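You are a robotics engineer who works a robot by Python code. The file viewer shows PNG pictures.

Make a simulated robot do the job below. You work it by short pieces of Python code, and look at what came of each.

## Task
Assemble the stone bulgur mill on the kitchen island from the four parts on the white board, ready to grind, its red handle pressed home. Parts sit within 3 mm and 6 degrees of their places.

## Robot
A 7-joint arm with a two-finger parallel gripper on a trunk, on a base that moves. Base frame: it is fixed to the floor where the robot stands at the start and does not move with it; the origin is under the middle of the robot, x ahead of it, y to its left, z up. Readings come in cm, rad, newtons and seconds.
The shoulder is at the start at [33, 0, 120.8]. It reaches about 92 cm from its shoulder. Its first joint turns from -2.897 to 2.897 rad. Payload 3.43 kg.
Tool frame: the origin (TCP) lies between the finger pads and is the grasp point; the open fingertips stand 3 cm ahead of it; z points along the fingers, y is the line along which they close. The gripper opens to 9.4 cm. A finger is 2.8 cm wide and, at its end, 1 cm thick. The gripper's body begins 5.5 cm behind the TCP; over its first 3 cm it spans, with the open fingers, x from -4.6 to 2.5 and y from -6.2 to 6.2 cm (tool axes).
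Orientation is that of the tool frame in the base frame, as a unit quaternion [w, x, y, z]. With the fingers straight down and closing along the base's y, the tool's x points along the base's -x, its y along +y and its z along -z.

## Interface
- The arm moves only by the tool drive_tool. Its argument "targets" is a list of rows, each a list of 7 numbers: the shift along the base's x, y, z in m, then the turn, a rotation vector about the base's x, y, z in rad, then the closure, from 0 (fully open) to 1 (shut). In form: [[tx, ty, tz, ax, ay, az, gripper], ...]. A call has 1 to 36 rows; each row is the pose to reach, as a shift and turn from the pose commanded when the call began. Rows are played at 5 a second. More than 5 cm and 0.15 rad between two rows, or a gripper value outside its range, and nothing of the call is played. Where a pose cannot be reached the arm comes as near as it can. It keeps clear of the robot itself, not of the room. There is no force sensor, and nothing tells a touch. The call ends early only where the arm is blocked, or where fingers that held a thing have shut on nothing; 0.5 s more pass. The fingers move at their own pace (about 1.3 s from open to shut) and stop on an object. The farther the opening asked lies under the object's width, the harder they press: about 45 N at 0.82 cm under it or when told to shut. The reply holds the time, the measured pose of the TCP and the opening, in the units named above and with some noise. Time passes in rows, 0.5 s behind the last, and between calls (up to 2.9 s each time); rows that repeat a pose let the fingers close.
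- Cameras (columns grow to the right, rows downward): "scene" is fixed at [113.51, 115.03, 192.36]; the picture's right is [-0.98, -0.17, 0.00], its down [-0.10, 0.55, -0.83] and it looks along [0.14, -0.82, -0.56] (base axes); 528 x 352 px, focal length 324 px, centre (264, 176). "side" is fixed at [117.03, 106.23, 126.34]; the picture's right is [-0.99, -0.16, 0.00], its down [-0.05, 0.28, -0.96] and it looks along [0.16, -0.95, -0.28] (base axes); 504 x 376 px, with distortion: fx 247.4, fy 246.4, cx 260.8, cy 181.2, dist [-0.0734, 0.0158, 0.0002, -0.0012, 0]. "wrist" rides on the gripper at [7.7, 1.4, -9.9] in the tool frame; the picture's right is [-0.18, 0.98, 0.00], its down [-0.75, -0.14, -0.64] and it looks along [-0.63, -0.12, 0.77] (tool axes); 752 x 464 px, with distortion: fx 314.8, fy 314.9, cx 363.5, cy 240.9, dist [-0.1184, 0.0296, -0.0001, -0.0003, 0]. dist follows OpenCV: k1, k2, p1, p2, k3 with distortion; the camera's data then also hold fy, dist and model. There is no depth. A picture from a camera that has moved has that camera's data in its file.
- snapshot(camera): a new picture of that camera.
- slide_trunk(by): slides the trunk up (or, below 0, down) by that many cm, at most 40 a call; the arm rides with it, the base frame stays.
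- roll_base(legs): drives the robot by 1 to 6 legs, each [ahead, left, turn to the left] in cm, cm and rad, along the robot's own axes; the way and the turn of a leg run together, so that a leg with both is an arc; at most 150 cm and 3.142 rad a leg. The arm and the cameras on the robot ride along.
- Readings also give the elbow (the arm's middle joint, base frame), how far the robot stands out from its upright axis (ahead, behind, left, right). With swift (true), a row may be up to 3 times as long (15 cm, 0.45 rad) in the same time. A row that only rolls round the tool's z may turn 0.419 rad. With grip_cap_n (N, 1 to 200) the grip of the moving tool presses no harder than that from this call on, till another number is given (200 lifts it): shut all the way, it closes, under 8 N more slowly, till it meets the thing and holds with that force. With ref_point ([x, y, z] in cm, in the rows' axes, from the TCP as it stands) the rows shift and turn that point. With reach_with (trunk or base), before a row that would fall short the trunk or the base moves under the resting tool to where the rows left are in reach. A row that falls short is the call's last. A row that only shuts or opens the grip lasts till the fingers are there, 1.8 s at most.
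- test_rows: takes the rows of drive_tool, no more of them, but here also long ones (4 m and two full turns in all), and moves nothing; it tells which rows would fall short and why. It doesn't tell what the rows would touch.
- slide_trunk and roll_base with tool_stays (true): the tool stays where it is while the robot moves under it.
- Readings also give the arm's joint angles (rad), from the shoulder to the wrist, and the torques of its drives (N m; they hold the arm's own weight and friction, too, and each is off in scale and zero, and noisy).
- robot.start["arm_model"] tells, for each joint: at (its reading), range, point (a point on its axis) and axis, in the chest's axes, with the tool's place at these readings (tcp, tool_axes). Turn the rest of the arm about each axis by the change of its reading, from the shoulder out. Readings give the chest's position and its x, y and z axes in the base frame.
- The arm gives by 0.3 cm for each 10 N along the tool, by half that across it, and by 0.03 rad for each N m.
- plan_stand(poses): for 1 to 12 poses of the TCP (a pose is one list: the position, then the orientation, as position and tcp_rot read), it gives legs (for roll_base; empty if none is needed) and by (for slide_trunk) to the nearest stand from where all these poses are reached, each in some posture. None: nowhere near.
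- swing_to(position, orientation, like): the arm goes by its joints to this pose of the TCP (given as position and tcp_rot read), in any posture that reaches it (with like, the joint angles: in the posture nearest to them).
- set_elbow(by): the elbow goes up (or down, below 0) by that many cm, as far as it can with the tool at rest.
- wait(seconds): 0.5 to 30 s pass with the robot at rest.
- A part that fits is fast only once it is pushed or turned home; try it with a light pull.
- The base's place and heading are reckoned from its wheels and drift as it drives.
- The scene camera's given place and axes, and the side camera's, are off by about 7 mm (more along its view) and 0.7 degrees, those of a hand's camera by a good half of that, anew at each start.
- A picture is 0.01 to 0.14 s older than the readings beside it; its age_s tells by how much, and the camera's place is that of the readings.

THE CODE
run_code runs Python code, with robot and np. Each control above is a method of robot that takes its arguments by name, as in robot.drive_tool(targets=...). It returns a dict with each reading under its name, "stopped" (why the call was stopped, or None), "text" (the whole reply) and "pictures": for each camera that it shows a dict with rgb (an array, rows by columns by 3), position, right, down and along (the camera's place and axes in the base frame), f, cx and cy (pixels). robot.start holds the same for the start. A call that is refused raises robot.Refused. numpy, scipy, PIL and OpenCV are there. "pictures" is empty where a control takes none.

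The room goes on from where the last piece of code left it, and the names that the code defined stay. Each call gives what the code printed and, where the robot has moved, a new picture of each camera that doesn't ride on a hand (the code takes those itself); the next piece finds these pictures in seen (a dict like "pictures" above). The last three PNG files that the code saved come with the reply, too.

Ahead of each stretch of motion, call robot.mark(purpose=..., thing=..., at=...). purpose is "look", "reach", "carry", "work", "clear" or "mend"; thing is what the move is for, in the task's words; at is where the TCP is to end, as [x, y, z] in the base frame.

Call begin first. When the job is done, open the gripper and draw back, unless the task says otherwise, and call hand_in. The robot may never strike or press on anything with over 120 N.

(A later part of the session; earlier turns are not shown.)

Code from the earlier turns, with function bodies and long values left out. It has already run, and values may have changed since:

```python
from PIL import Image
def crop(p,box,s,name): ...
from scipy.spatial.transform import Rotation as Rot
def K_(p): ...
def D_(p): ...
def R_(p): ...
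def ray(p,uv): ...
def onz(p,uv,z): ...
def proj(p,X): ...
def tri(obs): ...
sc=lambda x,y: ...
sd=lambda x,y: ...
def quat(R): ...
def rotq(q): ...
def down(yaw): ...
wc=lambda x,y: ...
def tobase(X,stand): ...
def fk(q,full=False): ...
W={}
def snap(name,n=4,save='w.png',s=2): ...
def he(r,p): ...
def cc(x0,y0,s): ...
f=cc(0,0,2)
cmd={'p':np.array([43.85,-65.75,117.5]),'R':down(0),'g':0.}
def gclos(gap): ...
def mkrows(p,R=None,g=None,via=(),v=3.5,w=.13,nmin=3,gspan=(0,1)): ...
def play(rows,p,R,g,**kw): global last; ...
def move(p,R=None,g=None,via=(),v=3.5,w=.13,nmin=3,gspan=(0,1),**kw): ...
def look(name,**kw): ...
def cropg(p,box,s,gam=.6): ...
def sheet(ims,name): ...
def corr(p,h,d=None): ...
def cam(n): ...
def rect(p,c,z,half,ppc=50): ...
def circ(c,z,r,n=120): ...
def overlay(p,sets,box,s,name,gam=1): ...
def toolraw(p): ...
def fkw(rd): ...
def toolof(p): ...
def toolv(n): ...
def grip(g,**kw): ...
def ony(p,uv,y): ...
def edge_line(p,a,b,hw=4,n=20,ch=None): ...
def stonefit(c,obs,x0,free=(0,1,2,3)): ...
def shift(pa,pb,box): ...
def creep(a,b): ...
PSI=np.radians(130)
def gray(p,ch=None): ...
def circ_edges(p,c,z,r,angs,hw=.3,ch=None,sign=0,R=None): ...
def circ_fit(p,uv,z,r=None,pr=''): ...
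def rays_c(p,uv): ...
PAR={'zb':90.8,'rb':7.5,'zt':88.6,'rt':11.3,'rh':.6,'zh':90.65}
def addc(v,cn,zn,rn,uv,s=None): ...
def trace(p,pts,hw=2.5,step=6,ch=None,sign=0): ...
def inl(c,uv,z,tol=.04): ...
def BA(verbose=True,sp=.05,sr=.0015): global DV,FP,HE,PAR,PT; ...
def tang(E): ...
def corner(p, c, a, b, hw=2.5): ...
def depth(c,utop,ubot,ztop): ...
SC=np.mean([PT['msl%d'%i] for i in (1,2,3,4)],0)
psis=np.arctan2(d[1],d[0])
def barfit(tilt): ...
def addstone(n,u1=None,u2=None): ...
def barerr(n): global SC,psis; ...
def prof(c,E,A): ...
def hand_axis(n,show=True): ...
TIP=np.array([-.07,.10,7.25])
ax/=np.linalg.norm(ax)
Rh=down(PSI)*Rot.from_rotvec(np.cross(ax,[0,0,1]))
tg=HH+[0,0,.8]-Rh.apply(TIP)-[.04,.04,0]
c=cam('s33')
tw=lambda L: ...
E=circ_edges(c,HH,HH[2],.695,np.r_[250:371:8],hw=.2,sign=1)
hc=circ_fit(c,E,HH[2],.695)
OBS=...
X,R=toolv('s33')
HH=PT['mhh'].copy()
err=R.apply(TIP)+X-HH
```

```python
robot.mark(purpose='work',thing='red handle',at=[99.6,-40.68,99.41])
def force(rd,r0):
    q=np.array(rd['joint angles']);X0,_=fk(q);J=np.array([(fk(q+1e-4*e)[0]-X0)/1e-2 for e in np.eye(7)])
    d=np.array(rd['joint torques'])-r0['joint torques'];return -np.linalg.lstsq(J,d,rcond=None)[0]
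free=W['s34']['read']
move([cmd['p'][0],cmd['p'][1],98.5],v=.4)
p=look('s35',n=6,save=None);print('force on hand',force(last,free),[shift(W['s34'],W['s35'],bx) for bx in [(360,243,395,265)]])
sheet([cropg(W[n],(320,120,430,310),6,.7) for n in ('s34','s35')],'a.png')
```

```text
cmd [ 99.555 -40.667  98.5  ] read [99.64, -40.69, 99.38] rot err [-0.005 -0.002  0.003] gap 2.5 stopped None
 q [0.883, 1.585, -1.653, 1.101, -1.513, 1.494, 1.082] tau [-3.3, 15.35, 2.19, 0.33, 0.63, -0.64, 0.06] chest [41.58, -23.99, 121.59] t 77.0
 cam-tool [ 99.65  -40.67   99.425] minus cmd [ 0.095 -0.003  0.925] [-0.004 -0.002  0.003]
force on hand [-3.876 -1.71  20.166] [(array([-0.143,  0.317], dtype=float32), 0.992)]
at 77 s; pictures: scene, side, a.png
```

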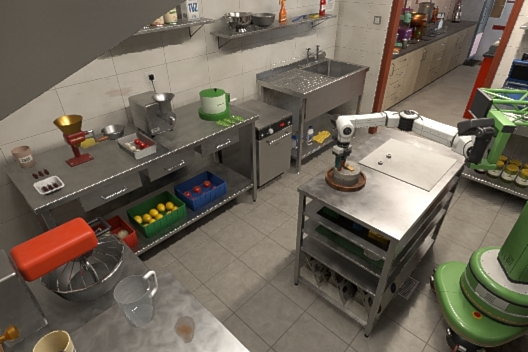

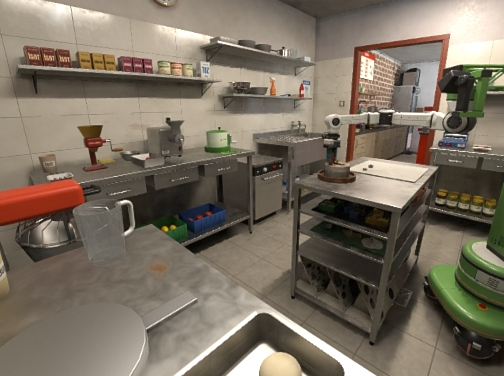

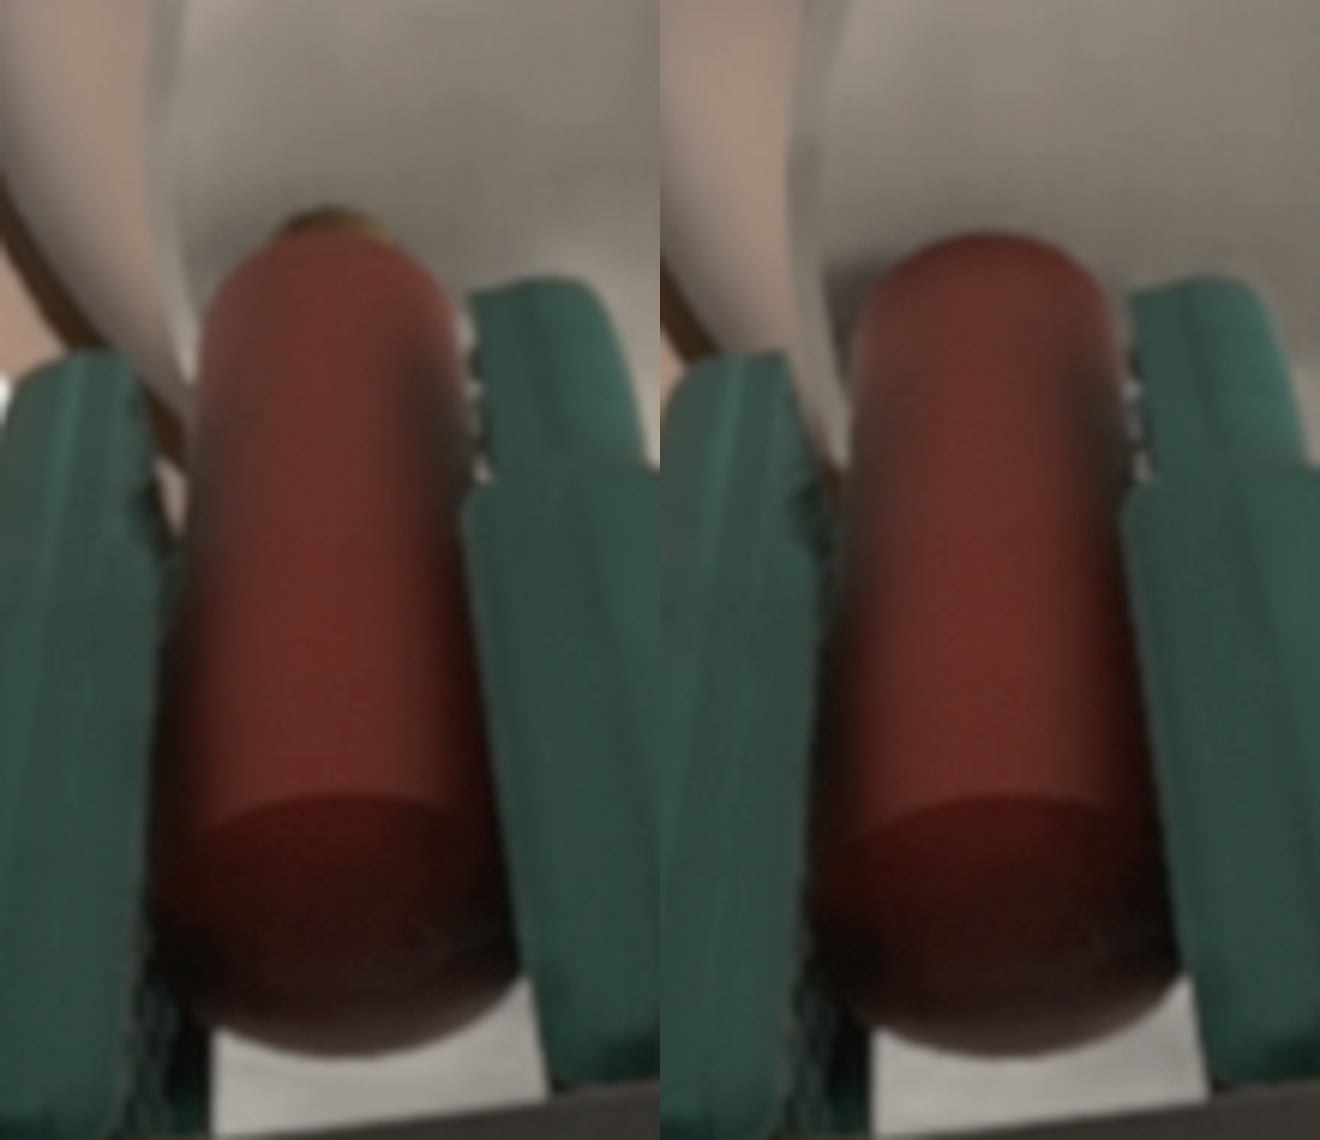

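```python
move([cmd['p'][0],cmd['p'][1],99.75],v=.35)
p=look('s36',n=6,save=None);print('force on hand',force(last,free))
for nm,bx in [('handle top',(360,243,395,265)),('bar end',(455,65,535,105)),('pin',(480,160,525,205)),('table corner',(70,70,110,105)),('tray',(280,40,320,110))]:
    try: print(nm,shift(W['s35'],W['s36'],bx))
    except Exception as e: print(nm,'n/a')
sheet([cropg(W[n],(280,0,640,300),2,.8) for n in ('s35','s36')],'a.png')
Image.fromarray(np.clip(128+4*(W['s36']['rgb'].astype(int)-W['s35']['rgb']),0,255).astype(np.uint8)).resize((1504,928)).save('b.png')
```

```text
cmd [ 99.555 -40.667  99.75 ] read [99.64, -40.68, 99.39] rot err [-0.005 -0.002  0.003] gap 2.5 stopped None
 q [0.887, 1.588, -1.653, 1.107, -1.511, 1.496, 1.084] tau [-1.36, 27.59, 9.96, 0.02, 2.09, -0.13, -0.03] chest [41.68, -24.19, 121.38] t 78.2
 cam-tool [ 99.624 -40.784  99.375] minus cmd [ 0.07  -0.118 -0.375] [-0.004 -0.     0.003]
force on hand [-0.04   0.208 -5.022]
handle top (array([-0.071, -0.007], dtype=float32), 0.998)
bar end (array([0.061, 0.112], dtype=float32), 0.999)
pin (array([-0.095, -0.022], dtype=float32), 0.999)
table corner (array([-0.639, -0.411], dtype=float32), 0.994)
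tray (array([-0.043, -0.157], dtype=float32), 0.999)
at 78 s; pictures: scene, side, a.png, b.png
```

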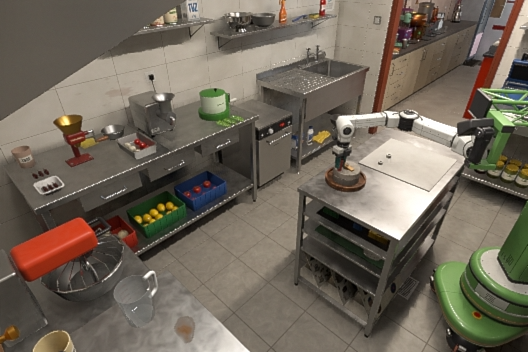

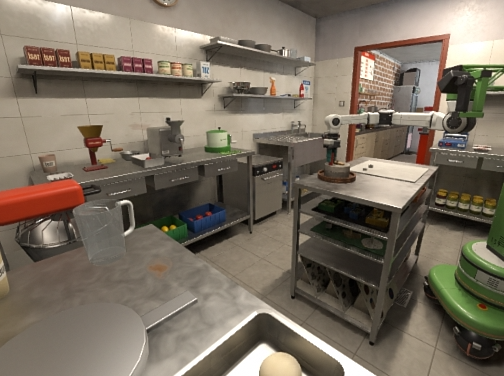

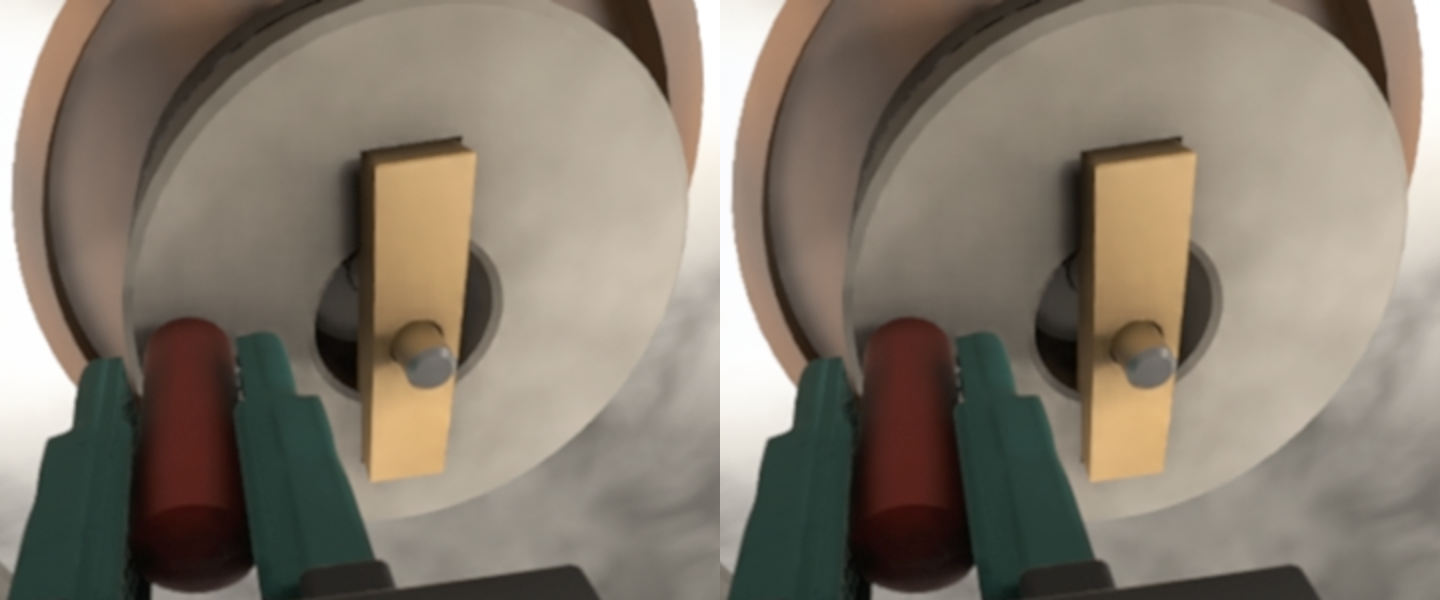

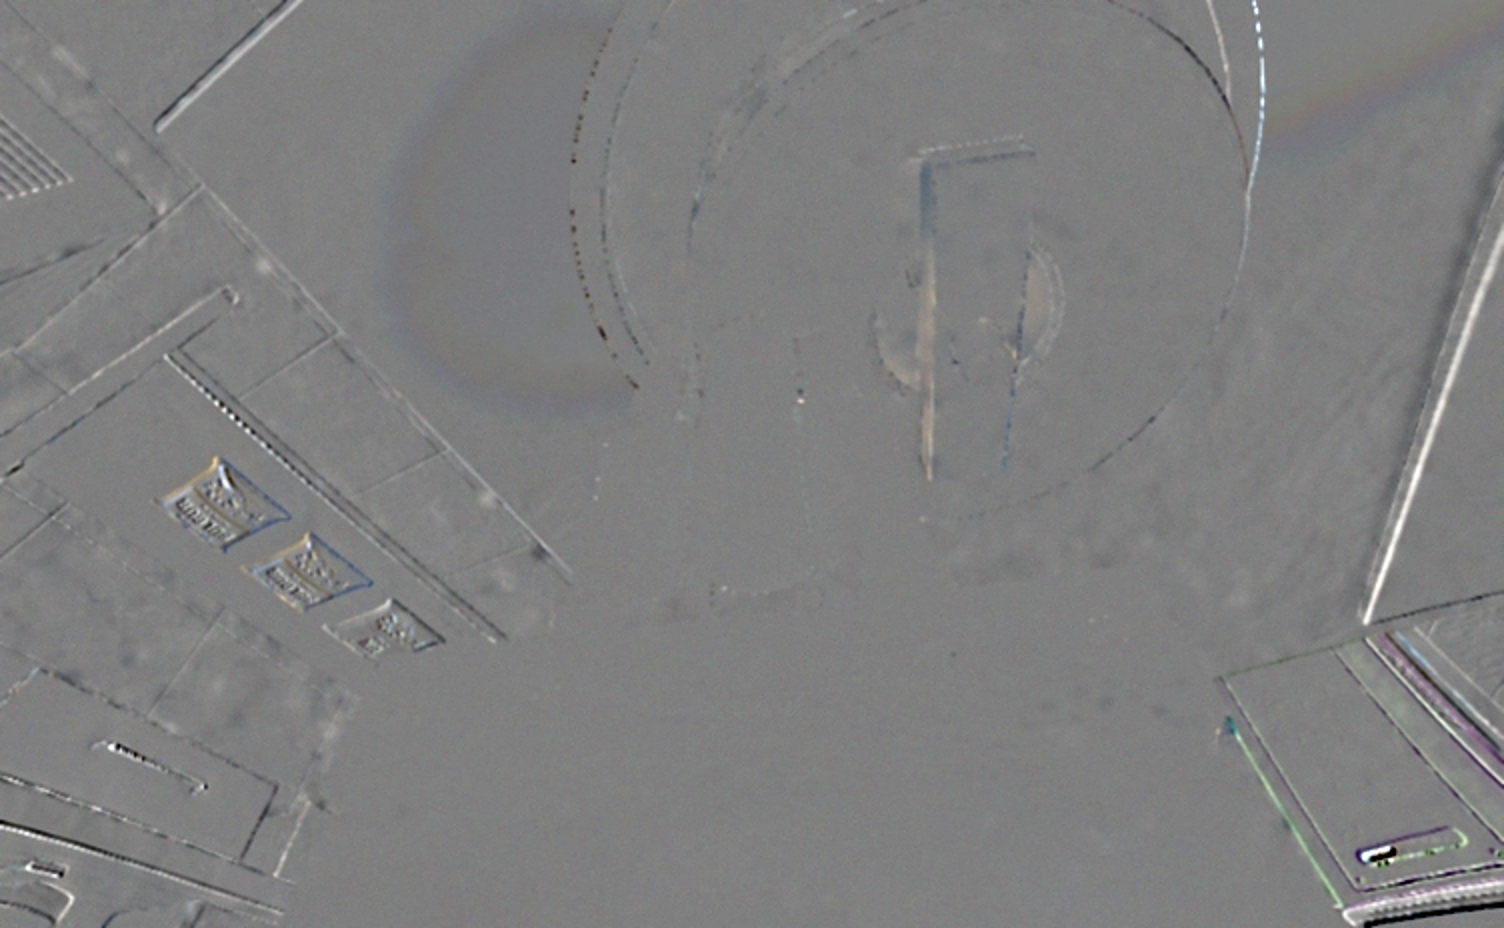

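```python
robot.mark(purpose='clear',thing='red handle',at=[93,-50,115])
g=gclos(4.8)
play([[0,0,-.002,0,0,0,1.],[0,0,-.0035,0,0,0,1.],[0,0,-.0035,0,0,0,g]],cmd['p']+[0,0,-.35],cmd['R'],g)
p=look('s37',n=6,save=None)
assert last['finger_gap']>4.3
move([93,-50,115],down(PSI),g=0.,via=[cmd['p']+[0,0,7]],gspan=(.3,1),v=3.5)
p=look('s38',n=8)
crop(W['s37'],(260,0,660,310),3,'a.png')
sc_=robot.snapshot(camera='scene')['pictures']['scene'];sd_=robot.snapshot(camera='side')['pictures']['side']
sheet([cropg(sc_,(310,130,440,210),6,1),cropg(sd_,(300,130,430,210),6,1)],'b.png')
```

```text
cmd [ 99.555 -40.667  99.4  ] read [99.52, -40.53, 99.43] rot err [-0.005 -0.002  0.005] gap 4.8 stopped None
 q [0.887, 1.588, -1.653, 1.11, -1.511, 1.494, 1.086] tau [-0.15, 24.5, 7.19, -0.49, 1.02, -0.14, -0.09] chest [41.65, -24.17, 121.42] t 79.3
 cam-tool [ 99.565 -40.64   99.41 ] minus cmd [0.01  0.027 0.01 ] [-0.004 -0.002  0.004]
cmd [ 93. -50. 115.] read [93.14, -50.07, 115.07] rot err [-0.001  0.003  0.004] gap 9.41 stopped None
 q [1.112, 1.808, -1.525, 1.157, -1.37, 1.709, 0.93] tau [-0.66, 23.91, 7.21, -1.43, 0.95, 0.0, -0.07] chest [41.65, -24.18, 121.42] t 81.6
 cam-tool [ 93.085 -50.089 115.091] minus cmd [ 0.085 -0.089  0.091] [-0.     0.003  0.004]
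at 82 s; pictures: scene, side, w.png, a.png, b.png
```

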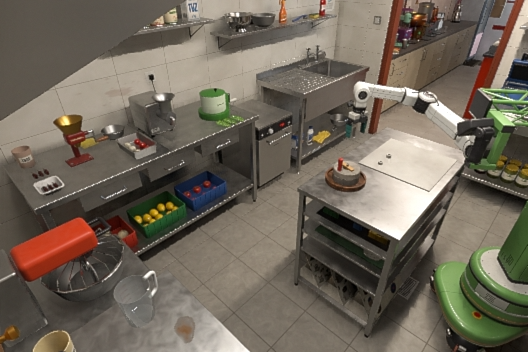

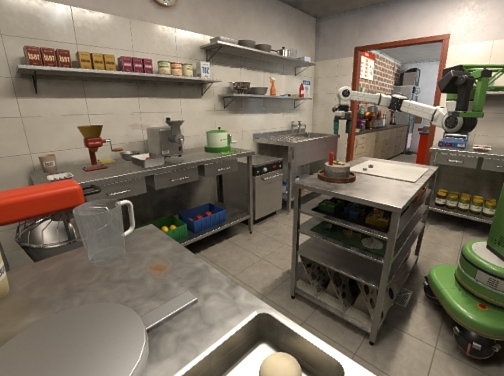

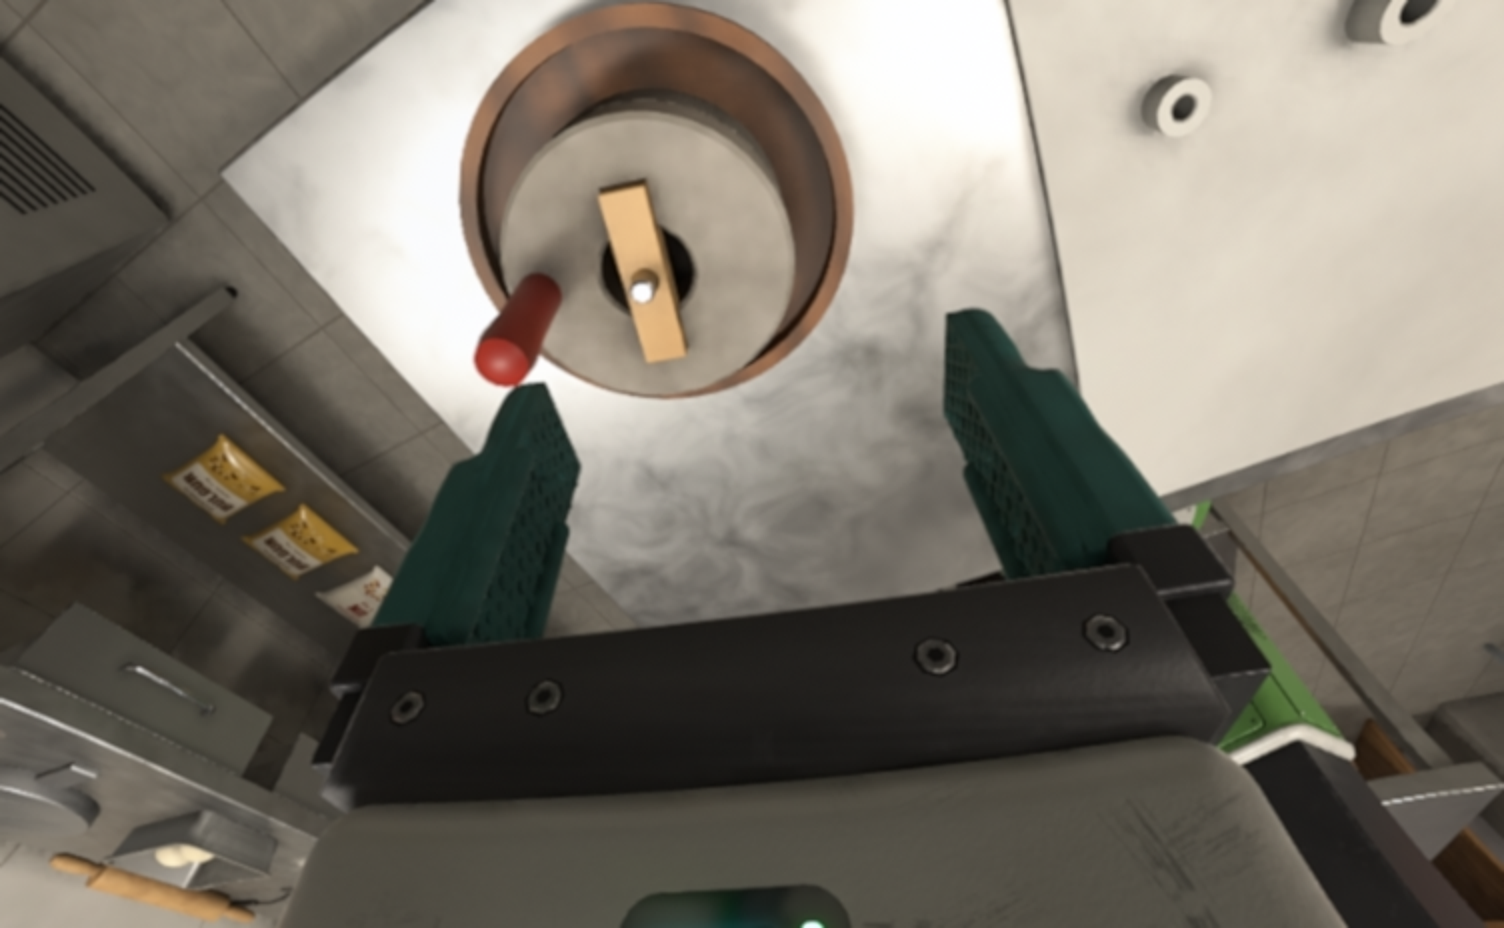

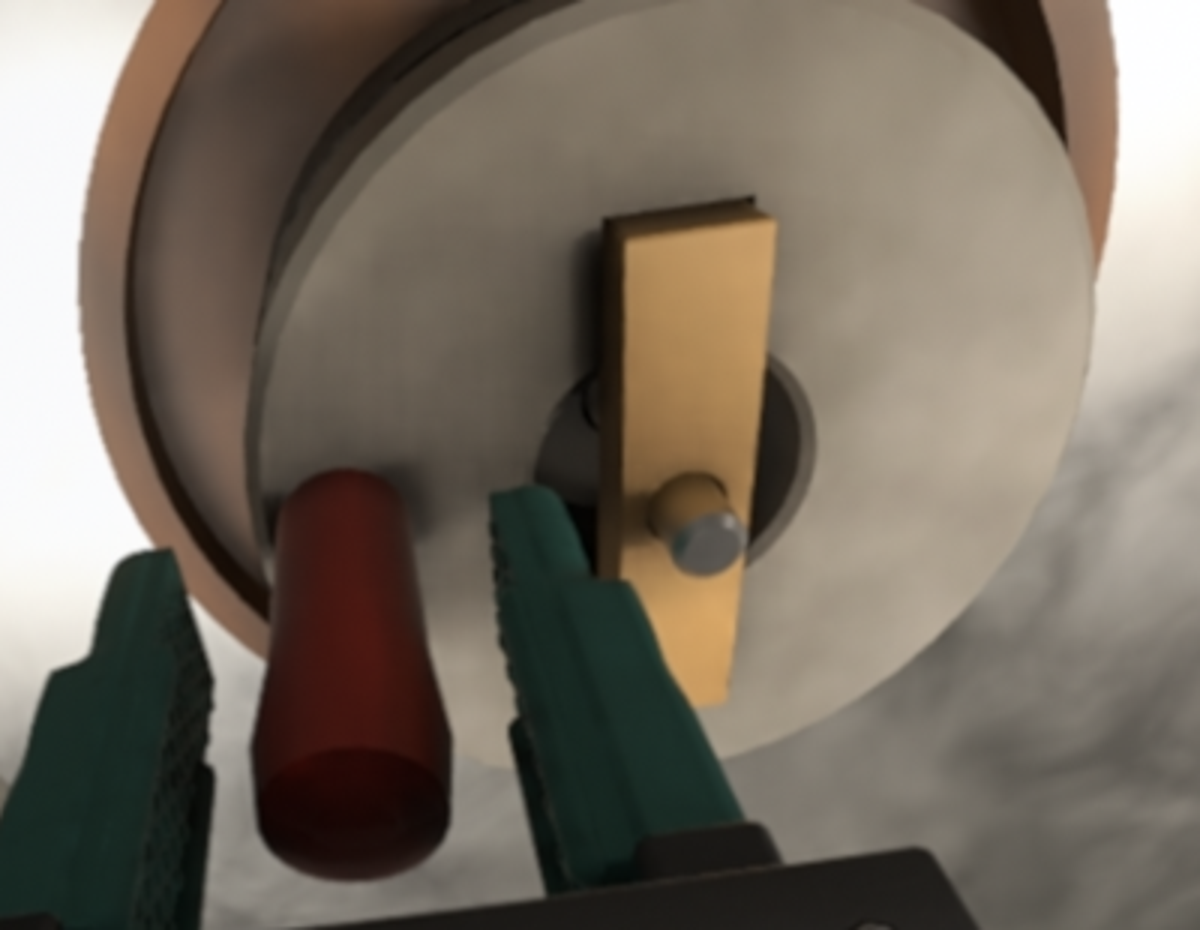

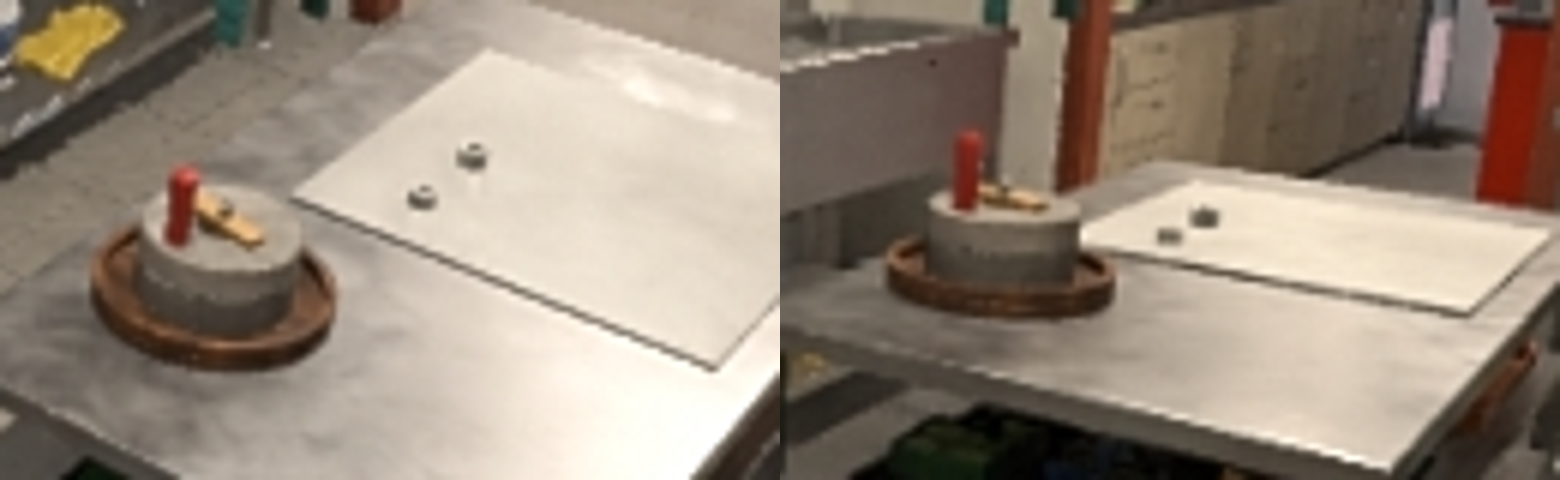

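```python
addc('s38','mill','zt','rt',circ_edges(cam('s38'),PT['mill'],PAR['zt'],PAR['rt'],np.r_[-170:50:5,100:190:5],hw=.3,sign=1,ch=[0,0,1]))
addc('s37','mill','zt','rt',circ_edges(cam('s37'),PT['mill'],PAR['zt'],PAR['rt'],np.r_[-5:55:4,225:262:4],hw=.3,sign=1,ch=[0,0,1]))
a37=cc(260,0,3)
OBS+=[('s38','tc',f(219,174),.6),('s38','pinh',f(1184,107),.5),
('s37','fb1',a37(778,219),.5),('s38','fb1',f(643,185),.5),('s37','fb2',a37(624,238),.5),('s38','fb2',f(597,196),.5),('s37','fb3',a37(727,704),.5),('s38','fb3',f(686,358),.5),
('s37','fpin',a37(706,548),.5),('s38','fpin',f(642,293),.5),('s37','fs1',a37(757,194),.5),('s38','fs1',f(645,179),.5),('s37','fs2',a37(601,218),.5),('s38','fs2',f(599,189),.5)]
BA(['mill','fb1','fb2','fb3','fpin','fs1','fs2','msl1','msl2','s37','s38'])
Mc=PT['mill'];c=cam('s37')
x=stonefit(c,{'sl1':a37(757,194),'sl2':a37(601,218)},[*SC[:2],94.38,psis,0,0],(0,1))
print('stone off centre',x[:2]-Mc[:2],'pin top off centre',PT['fpin'][:2]-Mc[:2])
for n in ('s37','s38'):
    c=cam(n);h=circ_fit(c,circ_edges(c,HH,101.52,1.19,np.r_[60:200:10],hw=.25,sign=1),101.52,1.19,pr='handle top');print(h[:2]-HH[:2])
overlay(cam('s38'),[circ(Mc,94.08,7.46),circ(HH,101.52,1.19,30),circ(HH,94.36,1.16,30),circ(Mc,96.65,.42,12),circ(Mc,PAR['zt'],PAR['rt'])],(220,0,440,210),5,'a.png')
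```

```text
HE [ 0.57  -0.329 -0.232] [ 0.437 -7.218  2.697] sd [0.036 0.015 0.07 ] [0.663 0.882 0.767] FP [ 1.365  0.095  3.004 -0.005] cost 175.9
{'zb': (90.8, 5.0), 'rb': (7.51, 0.013), 'zt': (88.336, 0.074), 'rt': (11.492, 0.015), 'rh': (0.605, 0.009), 'zh': (90.643, 0.074), 'rht': (1.192, 0.005), 'rhb': (1.138, 0.022)}
fb1 [ 97.095 -48.456  95.364] [0.048 0.037 0.121] [('s37', [-0.0, -0.3]), ('s38', [0.1, 0.6])]
fb2 [ 98.79  -47.076  95.367] [0.045 0.04  0.135] [('s37', [0.0, 0.1]), ('s38', [-0.0, -0.3])]
fb3 [ 91.362 -41.563  95.398] [0.078 0.061 0.125] [('s37', [-0.1, 0.3]), ('s38', [0.2, -0.5])]
fpin [ 95.062 -44.246  96.566] [0.061 0.049 0.121] [('s37', [0.0, -0.0]), ('s38', [-0.0, 0.0])]
fs1 [ 97.168 -48.576  94.476] [0.048 0.037 0.126] [('s37', [0.0, 0.3]), ('s38', [-0.1, -0.6])]
fs2 [ 98.88  -47.071  94.295] [0.045 0.04  0.143] [('s37', [0.0, 0.2]), ('s38', [-0.1, -0.4])]
mill [ 95.174 -44.36   90.754] [0.024 0.03  0.073] [('s2', [-0.2, 0.4]), ('s3', [-0.2, -0.0]), ('s5b', [-0.0, 0.1]), ('s9', [0.0, 0.1])]
msl1 [ 97.146 -48.618  94.358] [0.025 0.031 0.077] [('s12', [-0.2, 0.2]), ('s11', [-0.2, -0.1]), ('s16', [0.0, -0.3]), ('s22', [0.4, 0.1]), ('s21', [0.6, -0.1]), ('s26', [0.1, 0.0]), ('s27', [-0.1, 0.2]), ('s29', [-0.3, -0.1]), ('s33', [-0.1, -0.4])]
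msl2 [ 98.91  -47.118  94.333] [0.024 0.033 0.078] [('s12', [-0.0, 0.0]), ('s11', [0.4, -0.0]), ('s16', [0.0, 0.4]), ('s22', [-0.2, 0.0]), ('s21', [-0.2, -0.1]), ('s26', [-0.1, 0.0]), ('s27', [-0.1, 0.0]), ('s29', [0.0, -0.2])]
s37 [-0.011  0.071  0.043 -0.     0.    -0.   ] [('mill', 'rt', 21, 0.01, 0.17)]
s38 [-0.003  0.041  0.013  0.001  0.001 -0.002] [('mill', 'rt', 53, 0.02, 0.43)]
stone [ 95.11  -44.356  94.38 ] [129.959   0.      0.   ] res [-0.234  0.169  0.228 -0.192]
stone off centre [-0.064  0.004] pin top off centre [-0.112  0.114]
handle top circle [ 99.516 -40.565] z 101.52 r 1.19 n 14 med 0.0048
[-0.046  0.061]
handle top circle [ 99.61  -40.659] z 101.52 r 1.19 n 14 med 0.0081
[ 0.047 -0.033]
at 82 s; pictures: a.png
```

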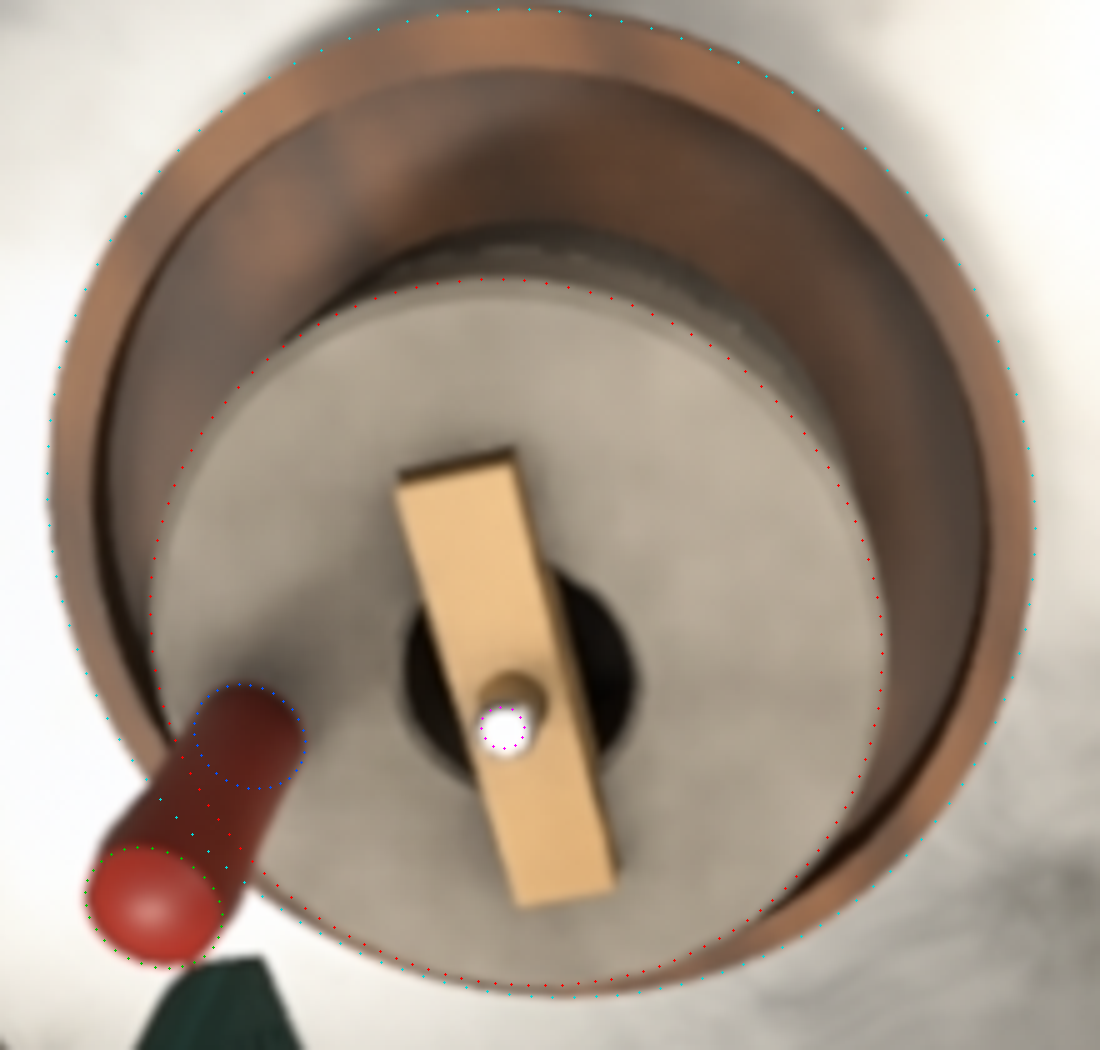

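Request:
hand_in()

```text
Handed in.
```

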